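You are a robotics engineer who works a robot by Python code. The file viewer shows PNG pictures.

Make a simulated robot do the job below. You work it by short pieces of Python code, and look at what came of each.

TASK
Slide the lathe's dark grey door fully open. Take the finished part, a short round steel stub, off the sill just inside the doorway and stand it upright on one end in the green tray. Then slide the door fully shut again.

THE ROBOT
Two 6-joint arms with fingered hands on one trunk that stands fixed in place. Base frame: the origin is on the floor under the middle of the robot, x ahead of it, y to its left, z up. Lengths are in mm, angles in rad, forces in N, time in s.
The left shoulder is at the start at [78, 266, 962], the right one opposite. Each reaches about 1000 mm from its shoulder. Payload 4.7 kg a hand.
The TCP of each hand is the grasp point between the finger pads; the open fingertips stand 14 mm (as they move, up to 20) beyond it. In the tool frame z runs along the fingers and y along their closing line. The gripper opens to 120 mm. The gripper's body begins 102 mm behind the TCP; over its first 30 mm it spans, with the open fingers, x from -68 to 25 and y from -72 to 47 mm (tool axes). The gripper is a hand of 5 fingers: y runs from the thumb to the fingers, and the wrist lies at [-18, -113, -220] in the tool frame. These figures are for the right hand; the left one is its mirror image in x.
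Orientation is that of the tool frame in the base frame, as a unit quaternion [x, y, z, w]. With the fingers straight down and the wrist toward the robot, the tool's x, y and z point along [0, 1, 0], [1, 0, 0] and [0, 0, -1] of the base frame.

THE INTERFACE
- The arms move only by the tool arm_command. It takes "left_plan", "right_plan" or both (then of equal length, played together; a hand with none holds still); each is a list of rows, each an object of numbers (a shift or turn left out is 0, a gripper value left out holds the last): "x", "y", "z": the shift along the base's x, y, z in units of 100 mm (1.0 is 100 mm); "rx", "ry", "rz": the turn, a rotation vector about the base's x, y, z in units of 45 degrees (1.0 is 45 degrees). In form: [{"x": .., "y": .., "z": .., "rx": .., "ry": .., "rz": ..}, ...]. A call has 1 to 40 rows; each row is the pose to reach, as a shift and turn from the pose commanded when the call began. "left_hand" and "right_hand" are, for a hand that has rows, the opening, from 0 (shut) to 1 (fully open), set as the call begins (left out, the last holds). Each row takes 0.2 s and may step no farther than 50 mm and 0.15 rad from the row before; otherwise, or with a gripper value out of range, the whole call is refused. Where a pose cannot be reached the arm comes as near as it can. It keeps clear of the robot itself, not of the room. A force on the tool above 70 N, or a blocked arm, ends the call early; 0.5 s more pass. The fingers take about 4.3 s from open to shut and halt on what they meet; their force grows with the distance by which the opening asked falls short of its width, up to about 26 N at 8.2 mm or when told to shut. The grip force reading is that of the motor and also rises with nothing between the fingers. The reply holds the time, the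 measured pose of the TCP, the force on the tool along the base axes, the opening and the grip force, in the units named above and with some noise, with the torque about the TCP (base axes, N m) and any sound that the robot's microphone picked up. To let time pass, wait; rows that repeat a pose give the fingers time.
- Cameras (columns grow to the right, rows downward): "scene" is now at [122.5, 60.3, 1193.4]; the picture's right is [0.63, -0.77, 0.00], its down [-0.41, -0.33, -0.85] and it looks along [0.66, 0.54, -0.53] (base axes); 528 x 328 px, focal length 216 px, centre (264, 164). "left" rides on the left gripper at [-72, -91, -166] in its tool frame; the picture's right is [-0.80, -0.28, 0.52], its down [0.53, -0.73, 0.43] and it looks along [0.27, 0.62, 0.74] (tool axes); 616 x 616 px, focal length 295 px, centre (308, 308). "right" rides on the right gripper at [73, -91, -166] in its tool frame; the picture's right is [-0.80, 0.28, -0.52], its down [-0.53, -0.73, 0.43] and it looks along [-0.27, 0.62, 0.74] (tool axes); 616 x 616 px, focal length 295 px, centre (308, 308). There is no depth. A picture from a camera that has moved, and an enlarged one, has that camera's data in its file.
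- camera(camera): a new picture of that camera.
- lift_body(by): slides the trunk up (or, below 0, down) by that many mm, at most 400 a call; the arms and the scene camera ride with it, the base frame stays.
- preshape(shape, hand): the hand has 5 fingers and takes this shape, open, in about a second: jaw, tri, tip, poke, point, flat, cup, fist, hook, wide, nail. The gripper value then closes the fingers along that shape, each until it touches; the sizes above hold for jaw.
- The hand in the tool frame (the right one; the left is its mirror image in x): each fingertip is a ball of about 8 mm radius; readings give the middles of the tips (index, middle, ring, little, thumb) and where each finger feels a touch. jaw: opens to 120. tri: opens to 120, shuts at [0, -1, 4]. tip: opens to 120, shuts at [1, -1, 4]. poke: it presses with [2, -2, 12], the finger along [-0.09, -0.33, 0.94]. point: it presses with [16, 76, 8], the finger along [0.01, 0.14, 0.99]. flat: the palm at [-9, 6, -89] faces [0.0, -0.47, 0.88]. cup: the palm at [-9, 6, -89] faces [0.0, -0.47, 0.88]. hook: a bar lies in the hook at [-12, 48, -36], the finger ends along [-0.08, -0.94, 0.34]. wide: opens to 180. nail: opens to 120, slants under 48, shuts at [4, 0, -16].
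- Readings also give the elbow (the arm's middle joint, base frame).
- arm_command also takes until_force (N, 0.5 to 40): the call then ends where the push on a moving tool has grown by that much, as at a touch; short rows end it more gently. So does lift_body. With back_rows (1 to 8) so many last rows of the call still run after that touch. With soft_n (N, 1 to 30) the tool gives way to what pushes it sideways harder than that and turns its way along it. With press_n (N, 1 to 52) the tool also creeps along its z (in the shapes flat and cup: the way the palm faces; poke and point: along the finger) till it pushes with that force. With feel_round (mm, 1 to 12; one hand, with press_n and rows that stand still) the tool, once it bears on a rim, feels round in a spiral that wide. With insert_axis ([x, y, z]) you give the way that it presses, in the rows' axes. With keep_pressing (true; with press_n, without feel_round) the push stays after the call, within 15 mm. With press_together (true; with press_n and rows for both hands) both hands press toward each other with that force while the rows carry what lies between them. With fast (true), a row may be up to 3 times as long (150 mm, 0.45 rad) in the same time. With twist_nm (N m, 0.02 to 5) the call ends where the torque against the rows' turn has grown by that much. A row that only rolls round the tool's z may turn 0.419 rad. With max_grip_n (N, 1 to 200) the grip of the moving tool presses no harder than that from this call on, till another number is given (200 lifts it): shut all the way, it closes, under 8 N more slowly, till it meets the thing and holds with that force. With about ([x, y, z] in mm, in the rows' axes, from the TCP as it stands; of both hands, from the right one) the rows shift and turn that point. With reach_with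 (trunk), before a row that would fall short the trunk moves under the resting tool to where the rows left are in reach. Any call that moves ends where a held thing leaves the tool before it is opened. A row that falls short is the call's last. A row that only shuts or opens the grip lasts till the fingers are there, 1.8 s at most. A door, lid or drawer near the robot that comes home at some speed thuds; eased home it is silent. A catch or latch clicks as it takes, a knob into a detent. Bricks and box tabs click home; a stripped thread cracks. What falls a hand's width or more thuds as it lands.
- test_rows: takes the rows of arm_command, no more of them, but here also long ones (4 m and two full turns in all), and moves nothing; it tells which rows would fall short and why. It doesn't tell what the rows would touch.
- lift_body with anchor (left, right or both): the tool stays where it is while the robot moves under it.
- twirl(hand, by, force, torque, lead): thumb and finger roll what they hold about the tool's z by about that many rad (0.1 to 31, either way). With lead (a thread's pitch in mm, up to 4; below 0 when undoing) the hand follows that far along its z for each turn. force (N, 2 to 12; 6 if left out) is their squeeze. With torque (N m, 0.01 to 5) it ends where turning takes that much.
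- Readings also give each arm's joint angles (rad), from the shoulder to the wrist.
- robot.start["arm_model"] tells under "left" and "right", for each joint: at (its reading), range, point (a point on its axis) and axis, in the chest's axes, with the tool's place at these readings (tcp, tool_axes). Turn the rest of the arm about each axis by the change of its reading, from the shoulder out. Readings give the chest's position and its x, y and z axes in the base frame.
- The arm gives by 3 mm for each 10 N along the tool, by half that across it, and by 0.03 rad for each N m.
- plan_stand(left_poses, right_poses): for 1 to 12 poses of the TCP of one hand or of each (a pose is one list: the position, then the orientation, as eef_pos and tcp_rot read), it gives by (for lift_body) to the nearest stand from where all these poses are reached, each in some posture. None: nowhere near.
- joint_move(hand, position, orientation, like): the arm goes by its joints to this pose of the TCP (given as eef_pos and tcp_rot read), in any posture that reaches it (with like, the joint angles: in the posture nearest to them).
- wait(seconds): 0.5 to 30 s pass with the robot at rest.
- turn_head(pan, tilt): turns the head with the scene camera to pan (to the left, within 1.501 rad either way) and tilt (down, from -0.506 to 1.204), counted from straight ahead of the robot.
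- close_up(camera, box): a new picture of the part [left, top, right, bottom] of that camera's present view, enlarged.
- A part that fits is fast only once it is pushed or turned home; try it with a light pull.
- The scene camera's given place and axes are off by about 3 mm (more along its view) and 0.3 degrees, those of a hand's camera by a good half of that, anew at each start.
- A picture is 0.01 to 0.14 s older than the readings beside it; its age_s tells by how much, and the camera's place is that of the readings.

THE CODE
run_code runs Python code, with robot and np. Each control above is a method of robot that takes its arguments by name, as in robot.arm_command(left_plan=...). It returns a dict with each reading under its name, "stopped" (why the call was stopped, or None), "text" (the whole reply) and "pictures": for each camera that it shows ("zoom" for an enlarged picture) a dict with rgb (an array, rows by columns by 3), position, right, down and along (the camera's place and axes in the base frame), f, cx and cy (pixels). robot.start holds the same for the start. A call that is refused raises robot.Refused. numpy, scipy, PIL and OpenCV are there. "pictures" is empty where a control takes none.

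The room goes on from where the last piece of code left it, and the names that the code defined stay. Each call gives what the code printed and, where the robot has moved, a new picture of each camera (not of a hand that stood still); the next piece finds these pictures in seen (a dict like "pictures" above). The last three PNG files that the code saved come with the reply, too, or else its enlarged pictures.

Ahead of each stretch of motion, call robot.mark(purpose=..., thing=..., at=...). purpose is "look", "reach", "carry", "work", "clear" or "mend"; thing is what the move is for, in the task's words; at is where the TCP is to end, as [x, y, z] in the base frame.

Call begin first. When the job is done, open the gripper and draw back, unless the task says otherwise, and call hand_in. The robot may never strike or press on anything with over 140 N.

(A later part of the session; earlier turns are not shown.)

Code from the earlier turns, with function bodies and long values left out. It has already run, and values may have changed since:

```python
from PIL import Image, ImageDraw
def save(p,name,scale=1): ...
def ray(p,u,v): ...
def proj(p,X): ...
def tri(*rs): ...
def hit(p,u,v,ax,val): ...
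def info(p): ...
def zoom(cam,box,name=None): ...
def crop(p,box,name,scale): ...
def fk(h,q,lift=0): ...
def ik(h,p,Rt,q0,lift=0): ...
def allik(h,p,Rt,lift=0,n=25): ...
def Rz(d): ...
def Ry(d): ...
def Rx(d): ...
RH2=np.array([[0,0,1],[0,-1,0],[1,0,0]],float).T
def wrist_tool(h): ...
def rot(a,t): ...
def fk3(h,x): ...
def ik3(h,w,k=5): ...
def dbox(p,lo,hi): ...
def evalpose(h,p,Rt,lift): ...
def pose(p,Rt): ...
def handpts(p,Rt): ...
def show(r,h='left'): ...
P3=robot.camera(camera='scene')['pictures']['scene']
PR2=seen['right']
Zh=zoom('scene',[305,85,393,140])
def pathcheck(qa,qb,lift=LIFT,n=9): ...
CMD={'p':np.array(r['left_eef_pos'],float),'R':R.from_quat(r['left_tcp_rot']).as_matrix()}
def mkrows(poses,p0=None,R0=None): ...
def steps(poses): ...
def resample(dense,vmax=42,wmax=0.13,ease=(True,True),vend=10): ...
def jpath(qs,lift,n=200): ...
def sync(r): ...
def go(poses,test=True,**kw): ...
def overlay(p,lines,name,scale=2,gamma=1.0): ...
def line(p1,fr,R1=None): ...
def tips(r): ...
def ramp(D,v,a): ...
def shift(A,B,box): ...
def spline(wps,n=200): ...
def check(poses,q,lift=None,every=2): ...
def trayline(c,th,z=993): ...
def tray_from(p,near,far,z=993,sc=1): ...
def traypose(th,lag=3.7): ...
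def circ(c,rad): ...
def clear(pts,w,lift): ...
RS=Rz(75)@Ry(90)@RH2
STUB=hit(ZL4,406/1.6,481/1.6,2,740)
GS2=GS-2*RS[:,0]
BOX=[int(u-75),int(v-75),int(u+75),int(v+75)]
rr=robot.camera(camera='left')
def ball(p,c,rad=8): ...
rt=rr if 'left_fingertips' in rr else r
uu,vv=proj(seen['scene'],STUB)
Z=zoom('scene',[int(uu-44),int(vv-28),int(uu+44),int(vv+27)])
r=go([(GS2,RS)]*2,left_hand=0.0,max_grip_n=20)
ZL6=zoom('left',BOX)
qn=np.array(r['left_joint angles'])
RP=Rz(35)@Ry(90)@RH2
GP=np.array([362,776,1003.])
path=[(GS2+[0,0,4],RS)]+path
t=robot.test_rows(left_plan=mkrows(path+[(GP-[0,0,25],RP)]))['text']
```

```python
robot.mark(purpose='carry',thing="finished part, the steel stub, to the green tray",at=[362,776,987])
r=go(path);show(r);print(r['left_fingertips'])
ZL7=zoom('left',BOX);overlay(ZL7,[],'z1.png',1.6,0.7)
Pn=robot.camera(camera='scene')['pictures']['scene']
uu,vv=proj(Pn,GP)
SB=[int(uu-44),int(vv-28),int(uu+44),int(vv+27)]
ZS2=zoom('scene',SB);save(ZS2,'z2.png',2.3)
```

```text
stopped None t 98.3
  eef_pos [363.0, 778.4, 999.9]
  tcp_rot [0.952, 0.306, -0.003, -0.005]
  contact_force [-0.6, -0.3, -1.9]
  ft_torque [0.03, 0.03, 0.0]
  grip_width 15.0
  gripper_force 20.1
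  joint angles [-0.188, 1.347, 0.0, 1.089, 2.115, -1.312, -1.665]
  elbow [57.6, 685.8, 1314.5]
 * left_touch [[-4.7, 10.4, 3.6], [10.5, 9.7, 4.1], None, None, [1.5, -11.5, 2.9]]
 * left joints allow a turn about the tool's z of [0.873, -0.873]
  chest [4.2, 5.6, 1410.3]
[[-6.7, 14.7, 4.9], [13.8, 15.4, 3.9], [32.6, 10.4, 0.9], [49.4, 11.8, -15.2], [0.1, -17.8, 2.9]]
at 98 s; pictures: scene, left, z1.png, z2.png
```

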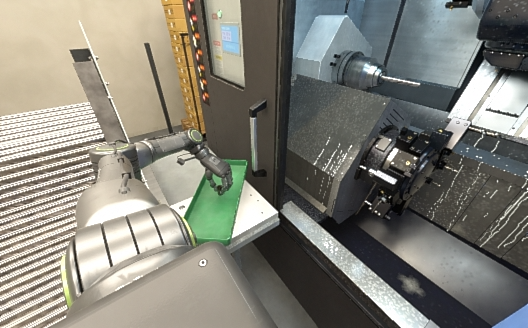

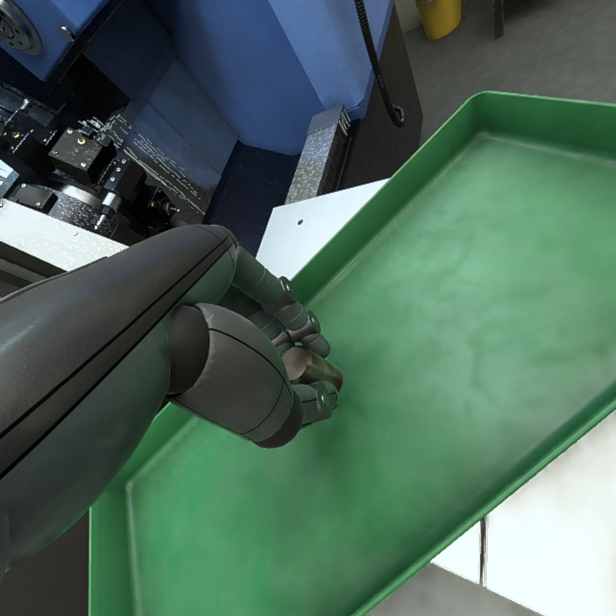

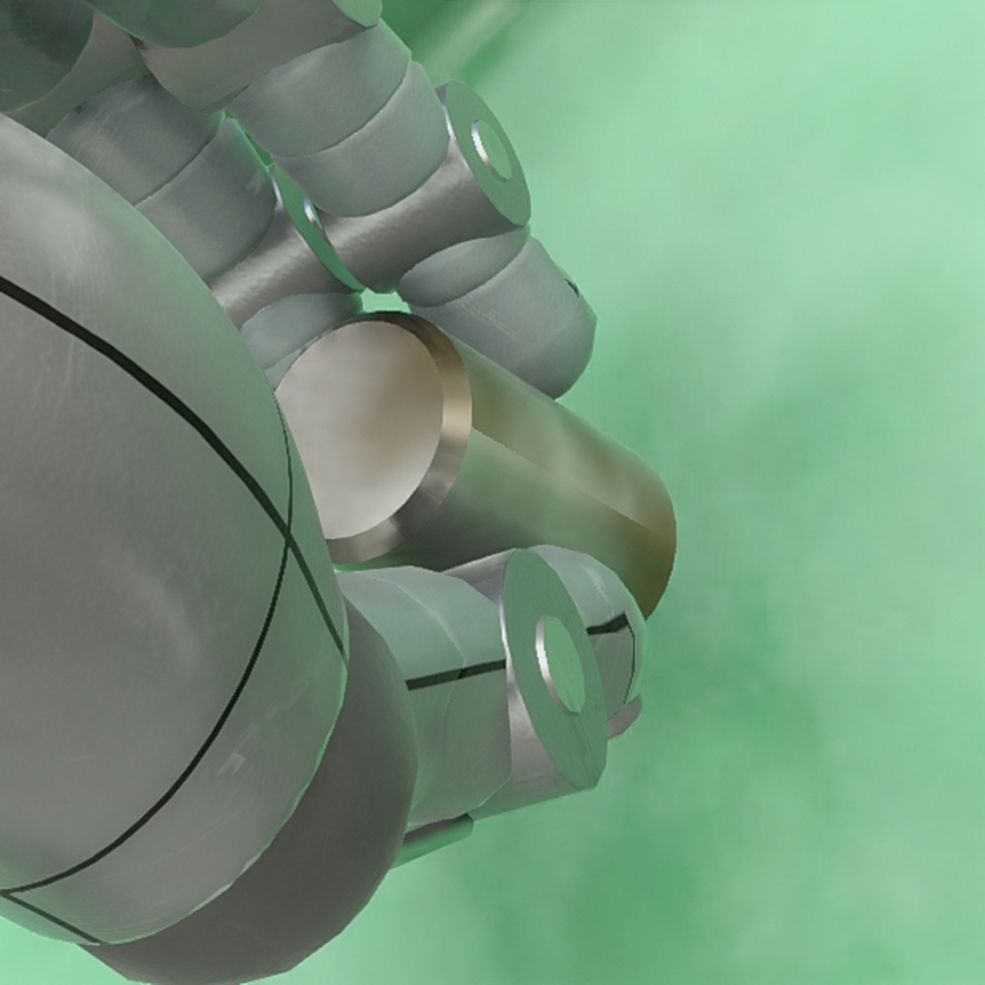

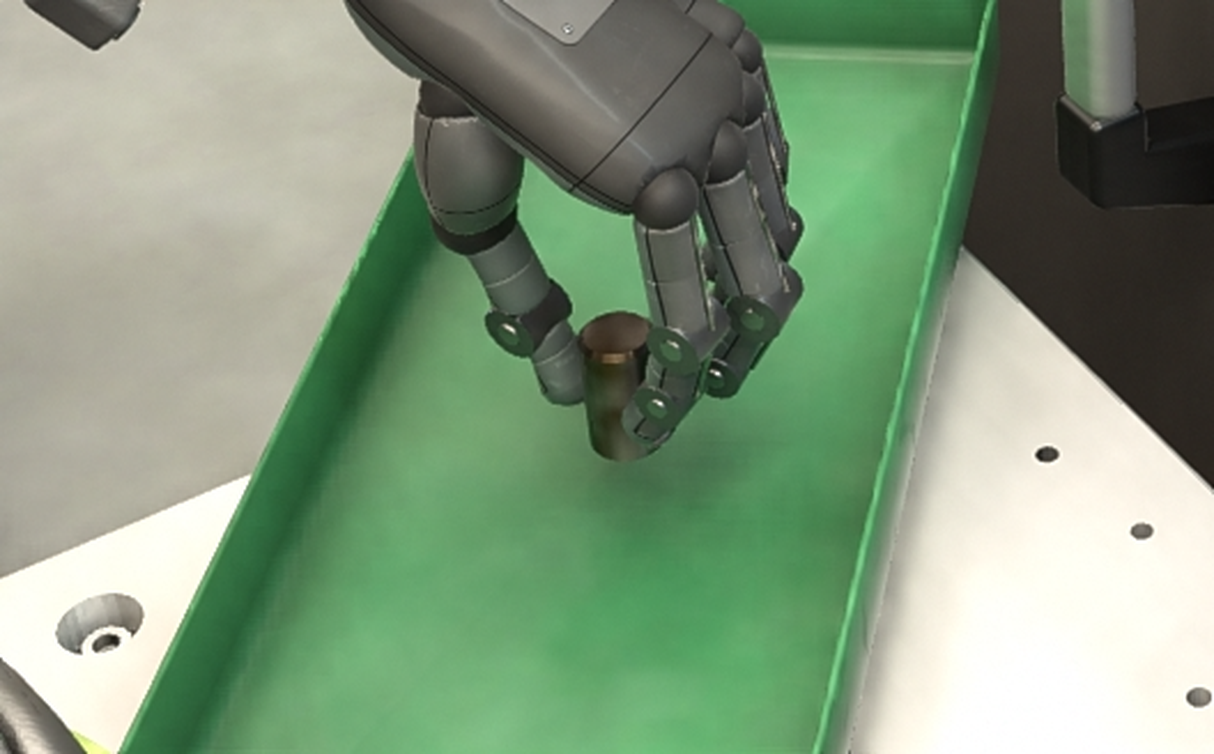

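```python
r=go(line(GP-[0,0,26],np.linspace(0,1,14)[1:]),until_force=3.5);show(r);print(r['left_fingertips'])
ZL8=zoom('left',BOX);overlay(ZL8,[],'z1.png',1.6,0.7)
ZS3=zoom('scene',SB);save(ZS3,'z2.png',2.3)
```

```text
stopped stopped in row 13 (left hand): the force on the tool changed by as much as was asked; the commanded pose now lies on the row's line, as far along as the tool got t 101.4
  eef_pos [361.1, 777.1, 981.1]
  tcp_rot [0.952, 0.306, -0.003, -0.005]
  contact_force [1.0, 0.1, -0.6]
  ft_torque [-0.05, -0.01, 0.0]
  grip_width 15.3
  gripper_force 19.8
  joint angles [-0.162, 1.306, 0.0, 1.054, 2.073, -1.325, -1.686]
  elbow [63.4, 679.2, 1297.1]
 * left_touch [[-4.3, 9.4, 3.5], [10.8, 9.2, 3.8], None, None, [0.7, -12.7, 3.5]]
 * left joints allow a turn about the tool's z of [0.873, -0.873]
 * stopped in row 13 (left hand) the force on the tool changed by as much as was asked; the commanded pose now lies on the row's line, as far along as the tool got
  chest [4.0, 5.5, 1410.3]
[[-7.6, 13.3, 4.1], [13.4, 14.3, 4.0], [32.6, 10.4, 0.9], [49.4, 11.8, -15.2], [0.1, -18.9, 3.2]]
at 101 s; pictures: scene, left, z1.png, z2.png
```

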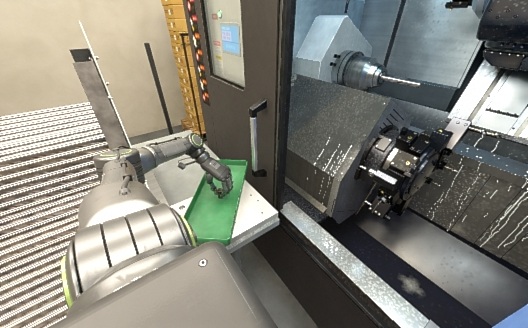

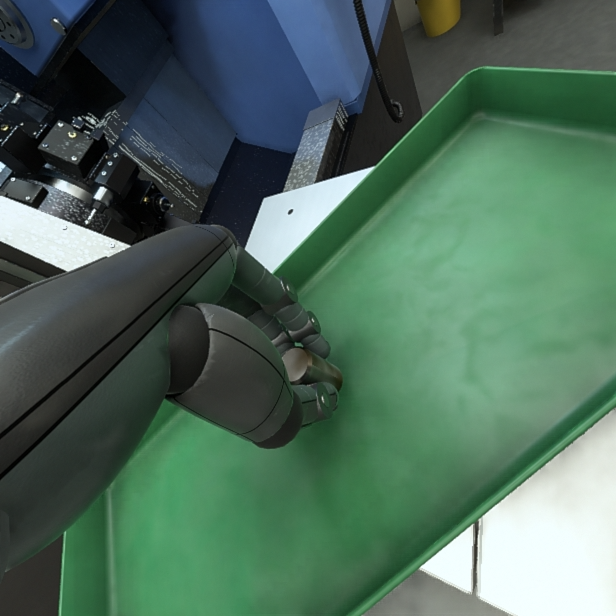

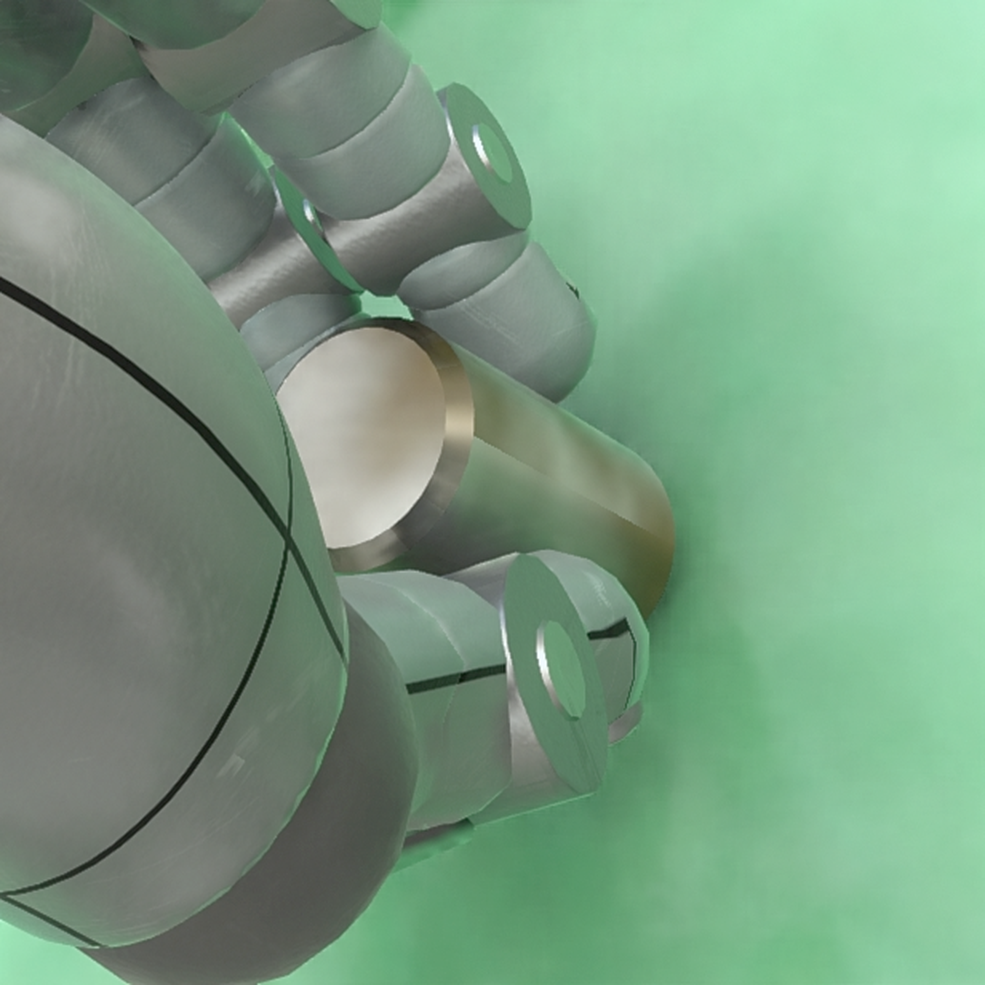

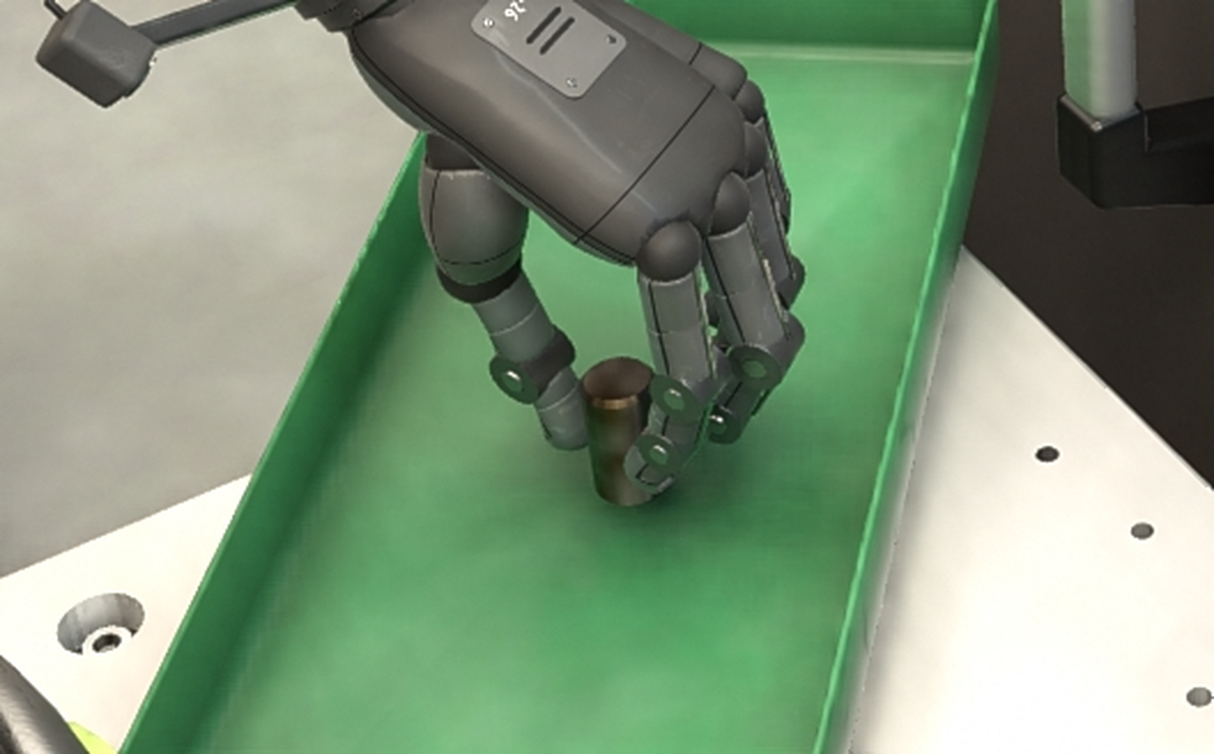

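```python
qn=np.array(r['left_joint angles'])
G3=np.array([580.5,829.5,1228.]);Rg3=Rz(4)@Ry(28)@RH2
p0=CMD['p'].copy();R0=CMD['R'].copy()
rel=[(p0,R0)]*5
path=resample(spline([(p0+[0,0,50],R0),([450,800,1150],Rz(20)@Ry(62)@RH2),([535,826,1228],Rz(6)@Ry(33)@RH2),(G3,Rg3)]),vmax=36,wmax=0.13)
q=check(rel+path,qn,every=3)
def closepose(y): return np.array([np.interp(y,[13,580,830],[581,580.5,580.5]),y,1228.]),Rz(np.interp(y,[480,829.5],[-20.5,4]))@Ry(28)@RH2
cl=[closepose(y) for y in np.linspace(800,0,17)]
check(cl,q,every=1)
print(robot.test_rows(left_plan=mkrows(path+cl))['text'])
```

```text
0 [361.1 777.1 981.1] 0 [-0.14, 1.29, 1.02, 2.05, -1.34, -1.69] hx 467.0 hz 967.0 elb [  67.  678. 1291.] wr [ 312.  878. 1203.] [208. 338. 392.]
3 [361.1 777.1 981.1] 0 [-0.14, 1.29, 1.02, 2.05, -1.34, -1.69] hx 467.0 hz 967.0 elb [  67.  678. 1291.] wr [ 312.  878. 1203.] [208. 338. 392.]
6 [ 361.1  777.1 1016.2] 0 [-0.19, 1.36, 1.08, 2.13, -1.33, -1.66] hx 467.0 hz 1002.0 elb [  60.  686. 1322.] wr [ 312.  878. 1238.] [243. 338. 397.]
9 [ 400.   786.8 1103.7] 0 [-0.3, 1.56, 1.18, 2.38, -1.19, -1.86] hx 502.0 hz 1085.0 elb [  57.  695. 1403.] wr [ 320.  873. 1323.] [328. 330. 402.]
12 [ 459.4  802.9 1161.2] 0 [-0.27, 1.61, 1.15, 2.56, -1.13, -2.24] hx 548.0 hz 1135.0 elb [  66.  695. 1423.] wr [ 330.  880. 1359.] [364. 320. 402.]
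15 [ 509.6  820.9 1219.8] 0 [-0.09, 1.55, 0.98, 2.65, -1.24, -2.59] hx 575.0 hz 1190.0 elb [  88.  695. 1400.] wr [ 334.  909. 1372.] [377. 316. 402.]
18 [ 572.7  829.1 1228. ] 0 [0.29, 1.38, 0.7, 2.41, -1.43, -2.72] hx 623.0 hz 1197.0 elb [ 165.  681. 1346.] wr [ 380.  929. 1349.] [345. 270. 394.]
19 [ 580.5  829.5 1228. ] 0 [0.33, 1.36, 0.66, 2.38, -1.45, -2.73] hx 630.0 hz 1197.0 elb [ 177.  678. 1344.] wr [ 387.  930. 1347.] [342. 263. 392.]
0 [ 580.5  800.  1228. ] 0 [0.22, 1.38, 0.83, 2.46, -1.36, -2.7] hx 627.0 hz 1197.0 elb [ 151.  683. 1344.] wr [ 391.  907. 1347.] [344. 259. 395.]
1 [ 580.5  750.  1228. ] 0 [0.1, 1.42, 1.05, 2.55, -1.25, -2.69] hx 626.0 hz 1197.0 elb [ 124.  688. 1350.] wr [ 398.  869. 1347.] [350. 252. 398.]
2 [ 580.5  700.  1228. ] 0 [0.03, 1.44, 1.22, 2.6, -1.16, -2.68] hx 631.0 hz 1197.0 elb [ 108.  691. 1358.] wr [ 405.  829. 1347.] [352. 245. 399.]
3 [ 580.5  650.  1228. ] 0 [-0.01, 1.45, 1.37, 2.61, -1.09, -2.66] hx 635.0 hz 1197.0 elb [ 101.  692. 1362.] wr [ 413.  790. 1347.] [352. 237. 400.]
4 [ 580.5  600.  1228. ] 0 [-0.02, 1.45, 1.49, 2.58, -1.03, -2.62] hx 639.0 hz 1197.0 elb [ 100.  691. 1359.] wr [ 422.  750. 1347.] [352. 228. 400.]
5 [ 580.5  550.  1228. ] 0 [0.01, 1.42, 1.61, 2.52, -1.0, -2.55] hx 644.0 hz 1197.0 elb [ 105.  690. 1348.] wr [ 432.  709. 1347.] [349. 218. 399.]
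6 [ 580.6  500.  1228. ] 0 [0.05, 1.37, 1.71, 2.42, -0.99, -2.45] hx 647.0 hz 1197.0 elb [ 115.  685. 1328.] wr [ 442.  668. 1347.] [334. 208. 396.]
7 [ 580.6  450.  1228. ] 0 [0.09, 1.31, 1.82, 2.29, -0.94, -2.31] hx 649.0 hz 1197.0 elb [ 126.  679. 1306.] wr [ 446.  621. 1347.] [311. 204. 393.]
8 [ 580.7  400.  1228. ] 0 [0.14, 1.23, 1.94, 2.11, -0.9, -2.12] hx 649.0 hz 1197.0 elb [ 141.  668. 1277.] wr [ 446.  571. 1347.] [282. 204. 386.]
9 [ 580.7  350.  1228. ] 0 [0.2, 1.12, 2.05, 1.9, -0.92, -1.91] hx 649.0 hz 1197.0 elb [ 164.  649. 1239.] wr [ 446.  521. 1347.] [244. 204. 375.]
10 [ 580.7  300.  1228. ] 0 [0.27, 0.98, 2.14, 1.69, -1.0, -1.71] hx 649.0 hz 1197.0 elb [ 195.  617. 1195.] wr [ 446.  471. 1347.] [200. 204. 357.]
11 [ 580.8  250.  1228. ] 0 [0.33, 0.82, 2.22, 1.5, -1.12, -1.56] hx 649.0 hz 1197.0 elb [ 230.  571. 1152.] wr [ 446.  421. 1347.] [157. 204. 331.]
12 [ 580.8  200.  1228. ] 0 [0.39, 0.64, 2.27, 1.34, -1.27, -1.46] hx 649.0 hz 1197.0 elb [ 264.  509. 1112.] wr [ 446.  371. 1347.] [120. 204. 296.]
13 [ 580.9  150.  1228. ] 0 [0.45, 0.44, 2.31, 1.19, -1.42, -1.42] hx 649.0 hz 1197.0 elb [ 292.  433. 1080.] wr [ 446.  321. 1347.] [134. 204. 254.]
14 [ 580.9  100.  1228. ] 0 [0.48, 0.23, 2.32, 1.04, -1.57, -1.44] hx 649.0 hz 1197.0 elb [ 308.  346. 1060.] wr [ 446.  271. 1347.] [201. 204. 206.]
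15 [ 581.   50. 1228.] 0 [0.51, 0.02, 2.31, 0.88, -1.7, -1.51] hx 649.0 hz 1197.0 elb [ 309.  257. 1052.] wr [ 446.  221. 1347.] [286. 204. 156.]
16 [ 581.    0. 1228.] 0 [0.51, -0.18, 2.28, 0.7, -1.78, -1.62] hx 649.0 hz 1197.0 elb [ 295.  169. 1056.] wr [ 446.  171. 1347.] [369. 204. 107.]
every row is in reach
left fingertips at the last pose, as now bent (base frame): [[577.0, -12.0, 1220.0], [586.0, -16.0, 1239.0], [594.0, -14.0, 1257.0], [587.0, -14.0, 1279.0], [591.0, 18.0, 1227.0]]
at 101 s; pictures: scene
```

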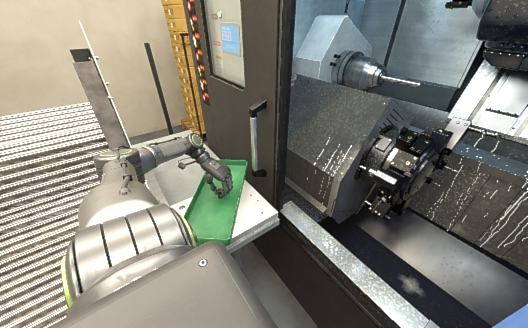

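```python
robot.mark(purpose='clear',thing="finished part, standing in the green tray",at=(p0+[0,0,50]).tolist())
r=go([(p0,R0)],left_hand=0.5);print(r['left_grip_width'],r.get('left_touch'),r['time_s'])
assert r['left_grip_width']>48
robot.mark(purpose='reach',thing="handle of the lathe's door",at=G3.tolist())
r=go(path);show(r);print(tips(r))
ZS4=zoom('scene',SB);save(ZS4,'z2.png',2.3)
Pq=robot.camera(camera='left')['pictures']['left']
overlay(Pq,[([[x,y+816.5,990],[x,y+816.5,1273]],c) for x,y,c in((575,1,'red'),(575,26,'yellow'),(593,26,'cyan'))],'o.png',1.6,0.7)
```

```text
59.1 None 103.1
stopped None t 107.7
  eef_pos [579.9, 829.7, 1228.0]
  tcp_rot [0.856, 0.029, 0.515, -0.018]
  contact_force [0.4, 0.2, 0.0]
  ft_torque [0.02, 0.01, -0.01]
  grip_width 59.5
  gripper_force 0.0
  joint angles [0.29, 1.377, 0.0, 0.716, 2.419, -1.417, -2.724]
  elbow [164.8, 678.3, 1344.8]
 * left joints allow a turn about the tool's z of [0.524, -0.524]
  chest [4.6, 5.4, 1410.3]
[[ 582.9  791.8 1218.3]
 [ 592.5  792.2 1238.4]
 [ 599.6  792.1 1256.1]
 [ 593.5  788.  1278.7]
 [ 581.   869.9 1227.7]]
at 108 s; pictures: scene, left, z2.png, o.png
```

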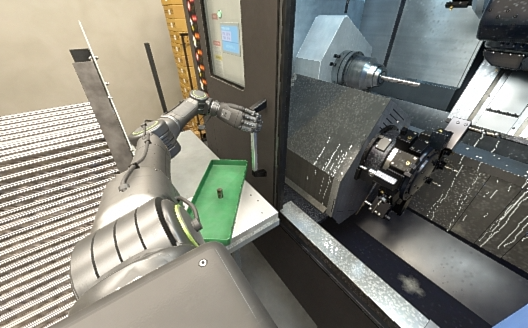

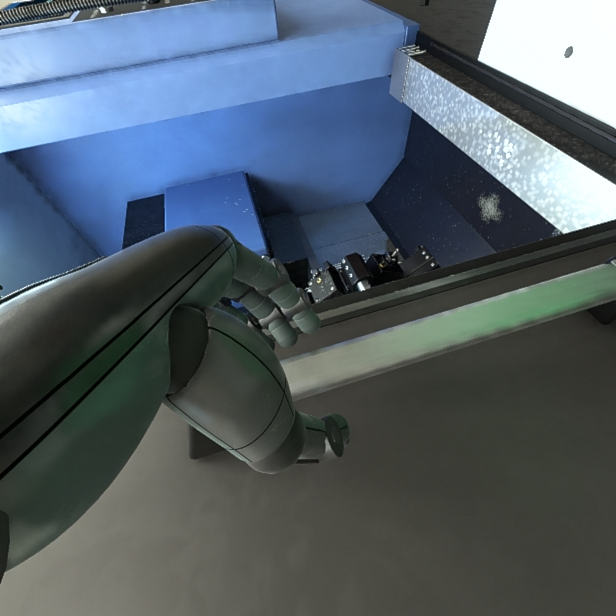

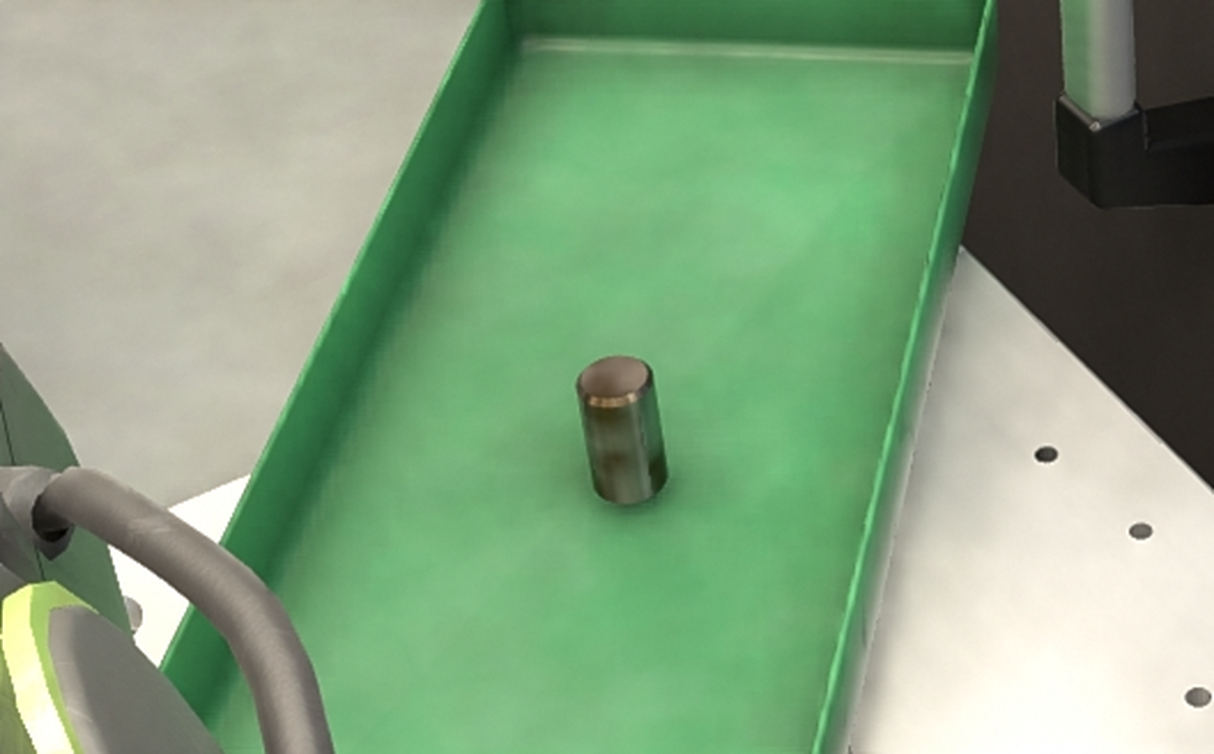

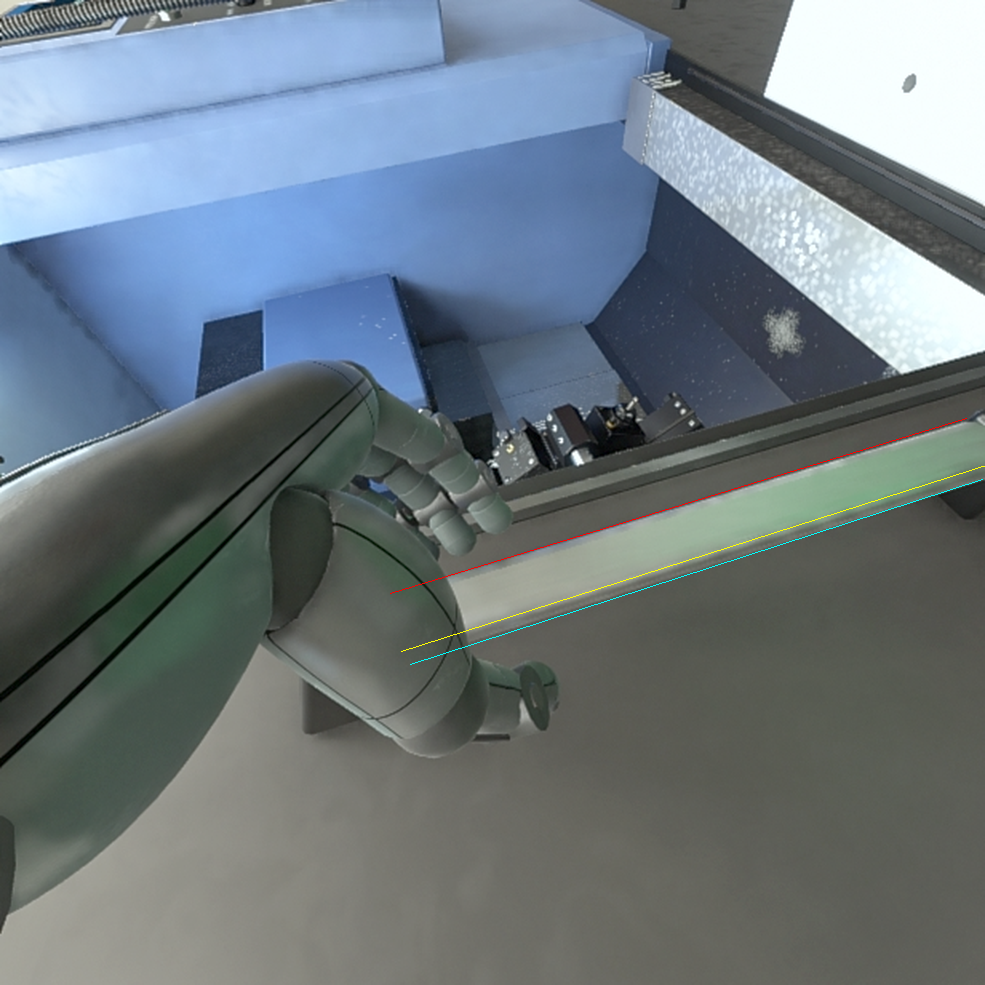

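```python
def closepose(y): return np.array([np.interp(y,[13,580,830],[581,581,582]),y,1228.]),Rz(np.interp(y,[480,829.5],[-20.5,4]))@Ry(28)@RH2
r=go([closepose(829.5)]*8,left_hand=0.0,max_grip_n=200);show(r);print(tips(r))
assert r['left_gripper_force']>15
robot.mark(purpose='work',thing="lathe's door (slide it shut)",at=[581,13,1228])
r=go([closepose(829.5-f*400) for f in ramp(400,17,3)]);show(r);print(tips(r))
```

```text
stopped None t 110.0
  eef_pos [583.7, 829.4, 1227.5]
  tcp_rot [0.856, 0.027, 0.516, -0.02]
  contact_force [0.9, -0.5, 0.3]
  ft_torque [0.14, 0.03, -0.09]
  grip_width 24.2
  gripper_force 26.1
  joint angles [0.305, 1.372, 0.0, 0.703, 2.403, -1.424, -2.726]
  elbow [170.1, 683.6, 1345.4]
 * left_mean force [0.23, -1.04, -0.1]
 * left_touch [[-6.9, 13.7, 4.1], [12.7, 14.2, 3.7], [30.7, 14.8, -3.6], [51.0, 15.0, -14.3], [-0.5, -13.4, 3.6]]
 * right_mean force [0.16, 0.04, 0.01]
 * left joints allow a turn about the tool's z of [0.524, -0.524]
  chest [3.6, 4.1, 1410.0]
[[ 586.1  810.5 1218.8]
 [ 594.9  810.1 1236.7]
 [ 599.8  812.1 1256.3]
 [ 596.3  809.4 1279.5]
 [ 584.7  848.9 1226.3]]
stopped None t 116.3
  eef_pos [580.7, 434.9, 1229.7]
  tcp_rot [0.843, -0.146, 0.511, 0.083]
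  contact_force [-3.7, 12.7, 4.8]
  ft_torque [0.21, -0.06, 0.61]
  grip_width 20.4
  gripper_force 25.7
  joint angles [0.093, 1.311, 0.0, 1.904, 2.225, -0.871, -2.227]
  elbow [123.7, 678.7, 1305.8]
 * left_touch [[-7.4, 13.6, 2.7], [12.4, 9.3, 1.8], [32.1, 7.9, -2.9], None, [-2.1, -16.5, 4.5]]
 * left joints allow a turn about the tool's z of [1.92, -0.873]
  chest [3.1, 7.5, 1410.3]
[[ 576.2  416.9 1221.2]
 [ 583.4  416.7 1239.9]
 [ 589.6  417.1 1259. ]
 [ 584.5  413.5 1281.8]
 [ 589.4  455.9 1225.6]]
at 116 s; pictures: scene, left
```

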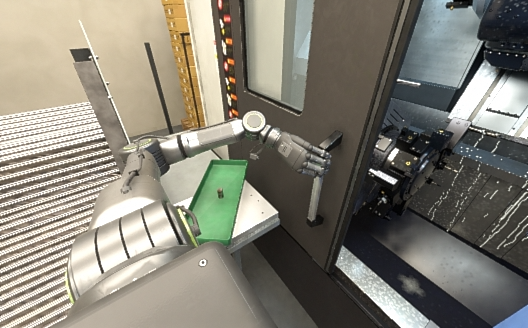

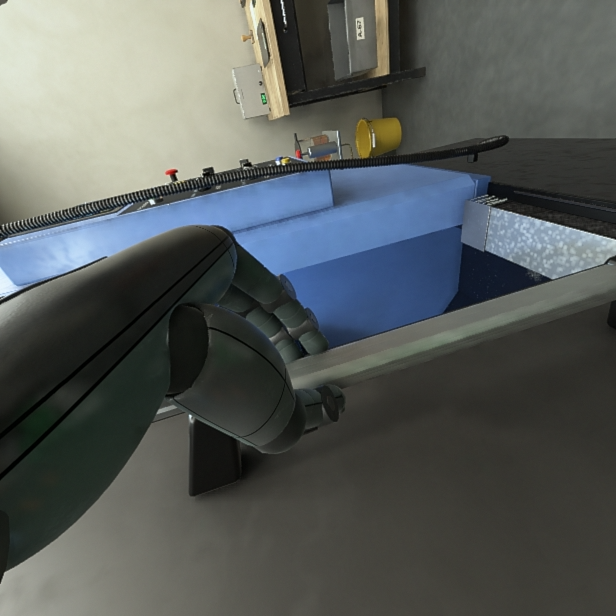

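```python
def closepose(y): return np.array([581,y,1229.]),Rz(np.interp(y,[35,429.5],[-23,-20.5]))@Ry(28)@RH2
p1=[closepose(429.5-f*394.5) for f in ramp(394.5,17,3)];p2=[closepose(y) for y in np.linspace(35,-9,12)[1:]]
t=robot.test_rows(left_plan=mkrows(p1[::2]+p2))['text'];print(t);assert t.startswith('every')
r=go(p1);show(r)
assert not r['stopped']
robot.turn_head(pan=0.4,tilt=0.85)
r=go(p2,until_force=15);show(r);print(tips(r));print(r['text'][-300:])
```

```text
left hand would fall short: row 25 (row 25: the arm would meet the robot's body; short by 3.0 mm and 0.0 rad; the last pose is in reach with the trunk moved by -50.0 mm; with reach_with the robot looks for a place from which the rows are in reach)
left fingertips at the last pose, as now bent (base frame): [[576.0, -25.0, 1220.0], [584.0, -26.0, 1239.0], [590.0, -27.0, 1259.0], [584.0, -29.0, 1281.0], [592.0, 12.0, 1225.0]]
Traceback (most recent call last):
  File "code69", line 4, in <module>
    t=robot.test_rows(left_plan=mkrows(p1[::2]+p2))['text'];print(t);assert t.startswith('every')
                                                                            ~~~~~~~~~~~~^^^^^^^^^
AssertionError
at 116 s; pictures: scene
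```

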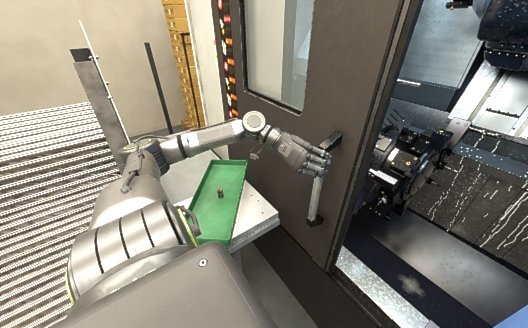

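```python
def closepose(y): return np.array([581,y,1229.]),Rz(np.interp(y,[35,429.5],[-23.5,-20.5]))@Ry(28)@RH2
p1=[closepose(429.5-f*394.5) for f in ramp(394.5,17,3)];p2=[closepose(y) for y in np.linspace(35,-5,12)[1:]]
t=robot.test_rows(left_plan=mkrows(p1[::2]+p2))['text'];print(t);assert t.startswith('every')
r=go(p1);show(r)
assert not r['stopped']
robot.turn_head(pan=0.4,tilt=0.85)
r=go(p2,until_force=15);show(r);print(tips(r));print(r['text'][-300:])
```

```text
every row is in reach
left fingertips at the last pose, as now bent (base frame): [[576.0, -21.0, 1220.0], [583.0, -22.0, 1239.0], [589.0, -23.0, 1259.0], [584.0, -25.0, 1281.0], [592.0, 16.0, 1225.0]]
stopped None t 122.4
  eef_pos [581.4, 39.1, 1231.6]
  tcp_rot [0.841, -0.169, 0.505, 0.096]
  contact_force [-3.0, 13.1, 0.8]
  ft_torque [0.29, -0.06, 0.55]
  grip_width 20.4
  gripper_force 25.9
  joint angles [0.529, -0.01, 0.0, 2.311, 0.873, -1.737, -1.524]
  elbow [314.6, 238.3, 1056.9]
 * left_touch [[-7.9, 14.2, 3.4], [11.9, 11.0, 2.4], [31.1, 7.8, -2.6], None, [-3.2, -17.2, 4.4]]
 * left joints allow a turn about the tool's z of [0.349, -0.698]
  chest [3.7, 4.4, 1410.7]
stopped stopped in row 11 (left hand): the force on the tool changed by as much as was asked; the commanded pose now lies on the row's line, as far along as the tool got t 126.8
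  eef_pos [579.3, 10.2, 1229.6]
  tcp_rot [0.842, -0.162, 0.507, 0.087]
  contact_force [-2.7, 12.6, 1.4]
  ft_torque [0.07, -0.04, 0.39]
  grip_width 21.0
  gripper_force 26.0
  joint angles [0.529, -0.15, 0.0, 2.307, 0.733, -1.801, -1.59]
  elbow [306.4, 181.1, 1056.2]
 * left_touch [[-8.5, 12.2, 3.0], [11.6, 9.0, 0.6], [30.9, 6.5, -3.4], None, [-3.3, -19.5, 5.4]]
 * left joints allow a turn about the tool's z of [0.175, -0.175]
 * heard thud
 * stopped in row 11 (left hand) the force on the tool changed by as much as was asked; the commanded pose now lies on the row's line, as far along as the tool got
  chest [3.9, 3.6, 1410.5]
[[ 574.9   -5.2 1220.7]
 [ 581.9   -7.4 1240. ]
 [ 587.7   -8.3 1257.6]
 [ 582.7  -11.8 1281.5]
 [ 588.9   32.2 1225.6]]
.6, 1410.5]
chest axes: [[1.0, -0.0008, -0.0027], [0.0008, 1.0, -0.0023], [0.0027, 0.0023, 1.0]]
head pan, tilt: [0.398, 0.85]
heard: thud
stopped in row 11 (left hand): the force on the tool changed by as much as was asked; the commanded pose now lies on the row's line, as far along as the tool got
at 127 s; pictures: scene, right, left
```

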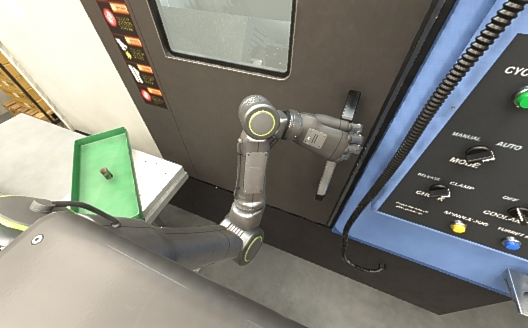

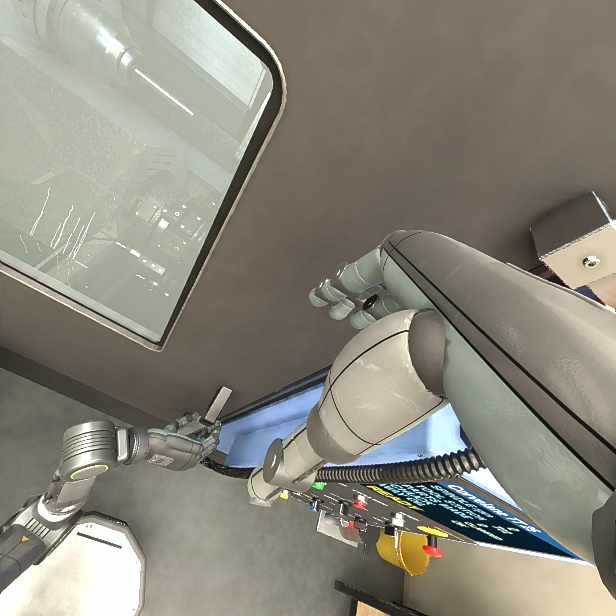

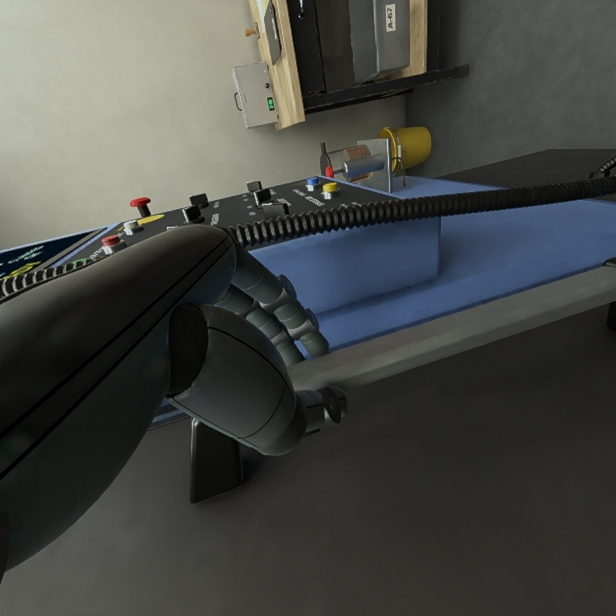

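```python
Zh2=zoom('scene',[305,85,393,140])
Image.fromarray(np.vstack([Zh['rgb'],Zh2['rgb']])).resize((900,1118)).save('z1.png')
print('handle top',shift(Zh,Zh2,(250,20,350,100)))
Pn=seen['scene']
print('window',shift(P3,Pn,(255,55,310,90)),'labels',shift(P3,Pn,(110,20,175,115)),'panel',shift(P3,Pn,(420,120,520,240)))
Zb=zoom('right',[466,170,616,320]);save(Zb,'z2.png',1.5)
```

```text
handle top [ 0.1 -2.5]
window [-0.8 -0.8] labels [-0.8 -0.7] panel [-0.7 -1.1]
at 127 s; pictures: z1.png, z2.png
```

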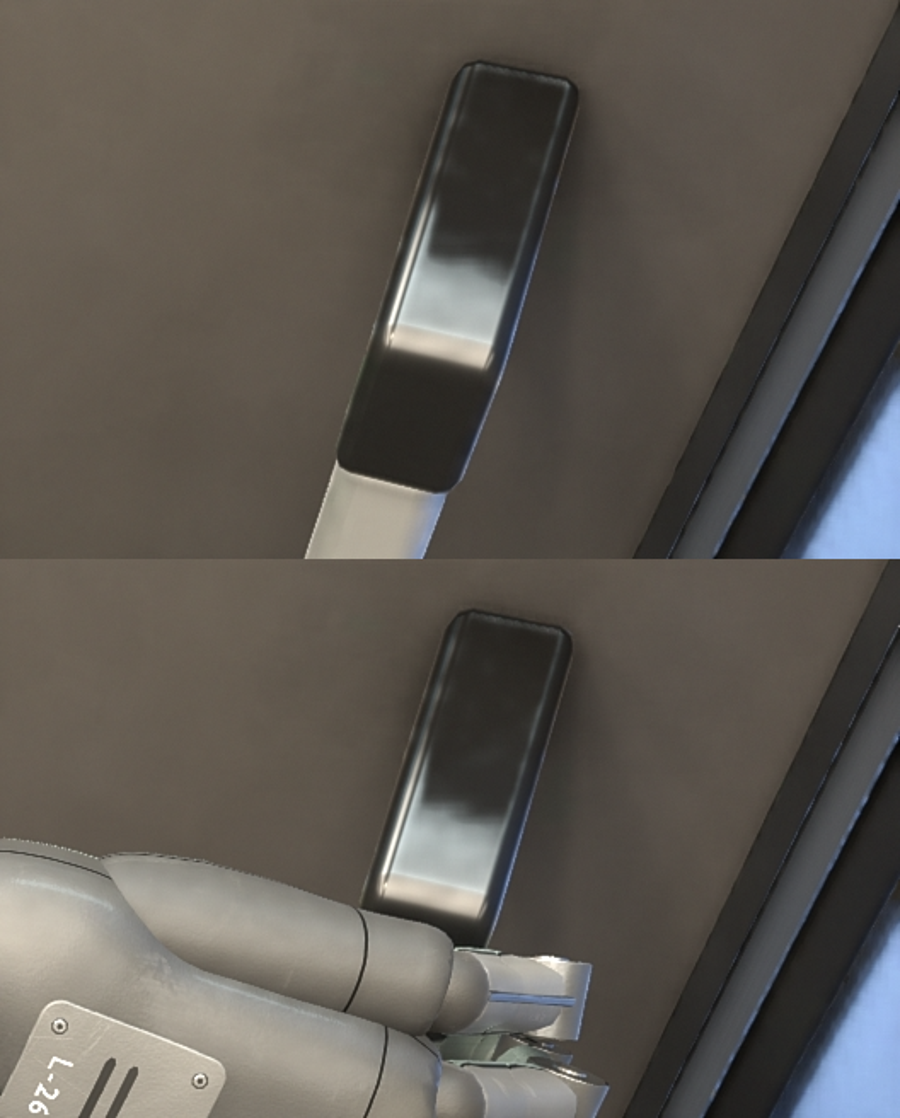

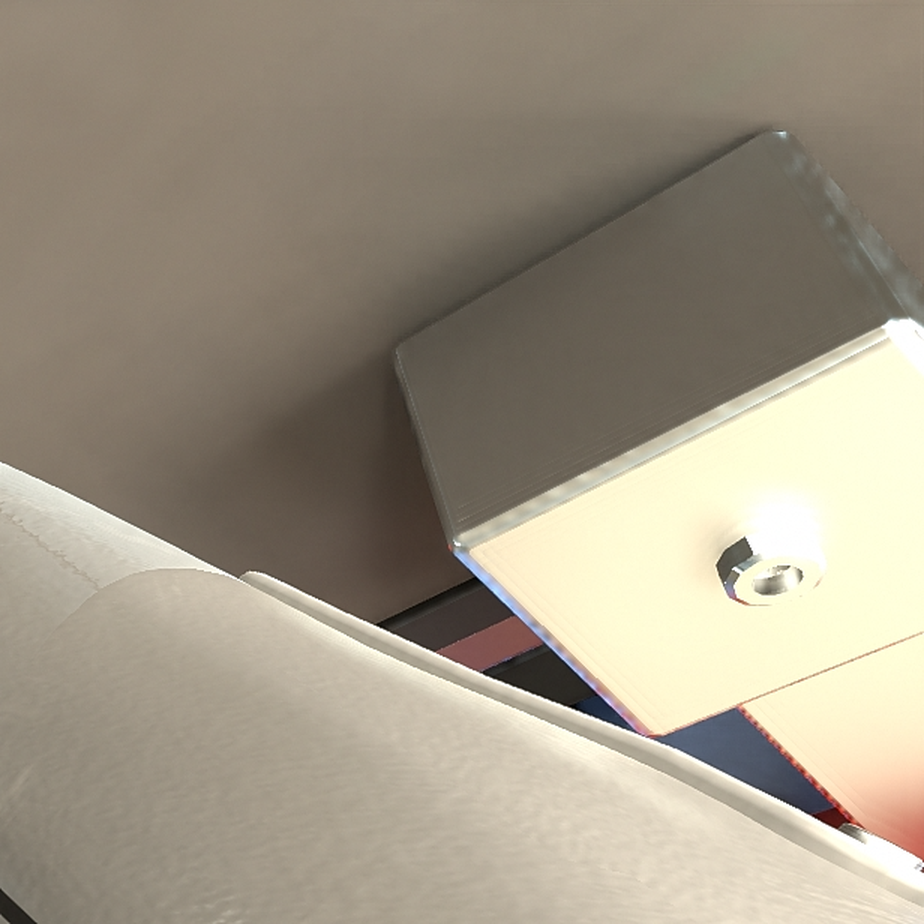

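```python
def edges(Z,row,x0,x1):
    a=np.asarray(Z['rgb']).astype(float)[row,x0:x1];g=np.linalg.norm(np.diff(a,axis=0),axis=1)
    from scipy.signal import find_peaks
    return [(x0+i+1,round(float(hit(Z,x0+i+1,row+.5,0,650)[1]),1)) for i in find_peaks(g,height=14,distance=4)[0]]
for row in (230,280,320):
    print(row,[e[1] for e in edges(Zh,row,350,528)]);print(row,[e[1] for e in edges(Zh2,row,350,528)])
PRn=seen['right']
A=[np.asarray(p['rgb'])[240:310,510:590] for p in (PR2,PRn)]
Image.fromarray((255*(np.hstack(A)/255.)**0.6).astype(np.uint8)).resize((1280,560),Image.BICUBIC).save('z1.png')
A=[np.asarray(p['rgb'])[200:328,360:528] for p in (Zh,Zh2)]
Image.fromarray((255*(np.vstack(A)/255.)**0.6).astype(np.uint8)).resize((168*4,256*4),Image.BICUBIC).save('z2.png')
print(info(PR2),info(PRn))
```

```text
230 [-55.9, -64.0, -74.5, -89.0, -92.1, -93.9]
230 [-56.3, -64.4, -74.6, -92.4, -94.5]
280 [-56.0, -64.0, -74.5, -89.2, -92.1, -94.2, -95.7]
280 [-56.3, -65.5, -75.0, -90.1, -92.3, -94.5]
320 [-55.7, -64.4, -74.8, -89.2, -94.1]
320 [-50.0, -56.4, -65.5, -75.2, -89.7, -94.6]
{'position': [418.1, 148.1, 2012.8], 'right': [0.2794, -0.803, 0.5263], 'down': [-0.7339, -0.5321, -0.4223], 'along': [0.6191, -0.2682, -0.738], 'f': 294.7, 'cx': 308.0, 'cy': 308.0, 'age_s': 0.117, 'rgb': (616, 616, 3)} {'position': [418.3, 147.4, 2011.1], 'right': [0.2789, -0.8036, 0.5259], 'down': [-0.7347, -0.5312, -0.422], 'along': [0.6185, -0.2687, -0.7385], 'f': 294.7, 'cx': 308.0, 'cy': 308.0, 'age_s': 0.142, 'rgb': (616, 616, 3)}
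at 127 s; pictures: z1.png, z2.png
```

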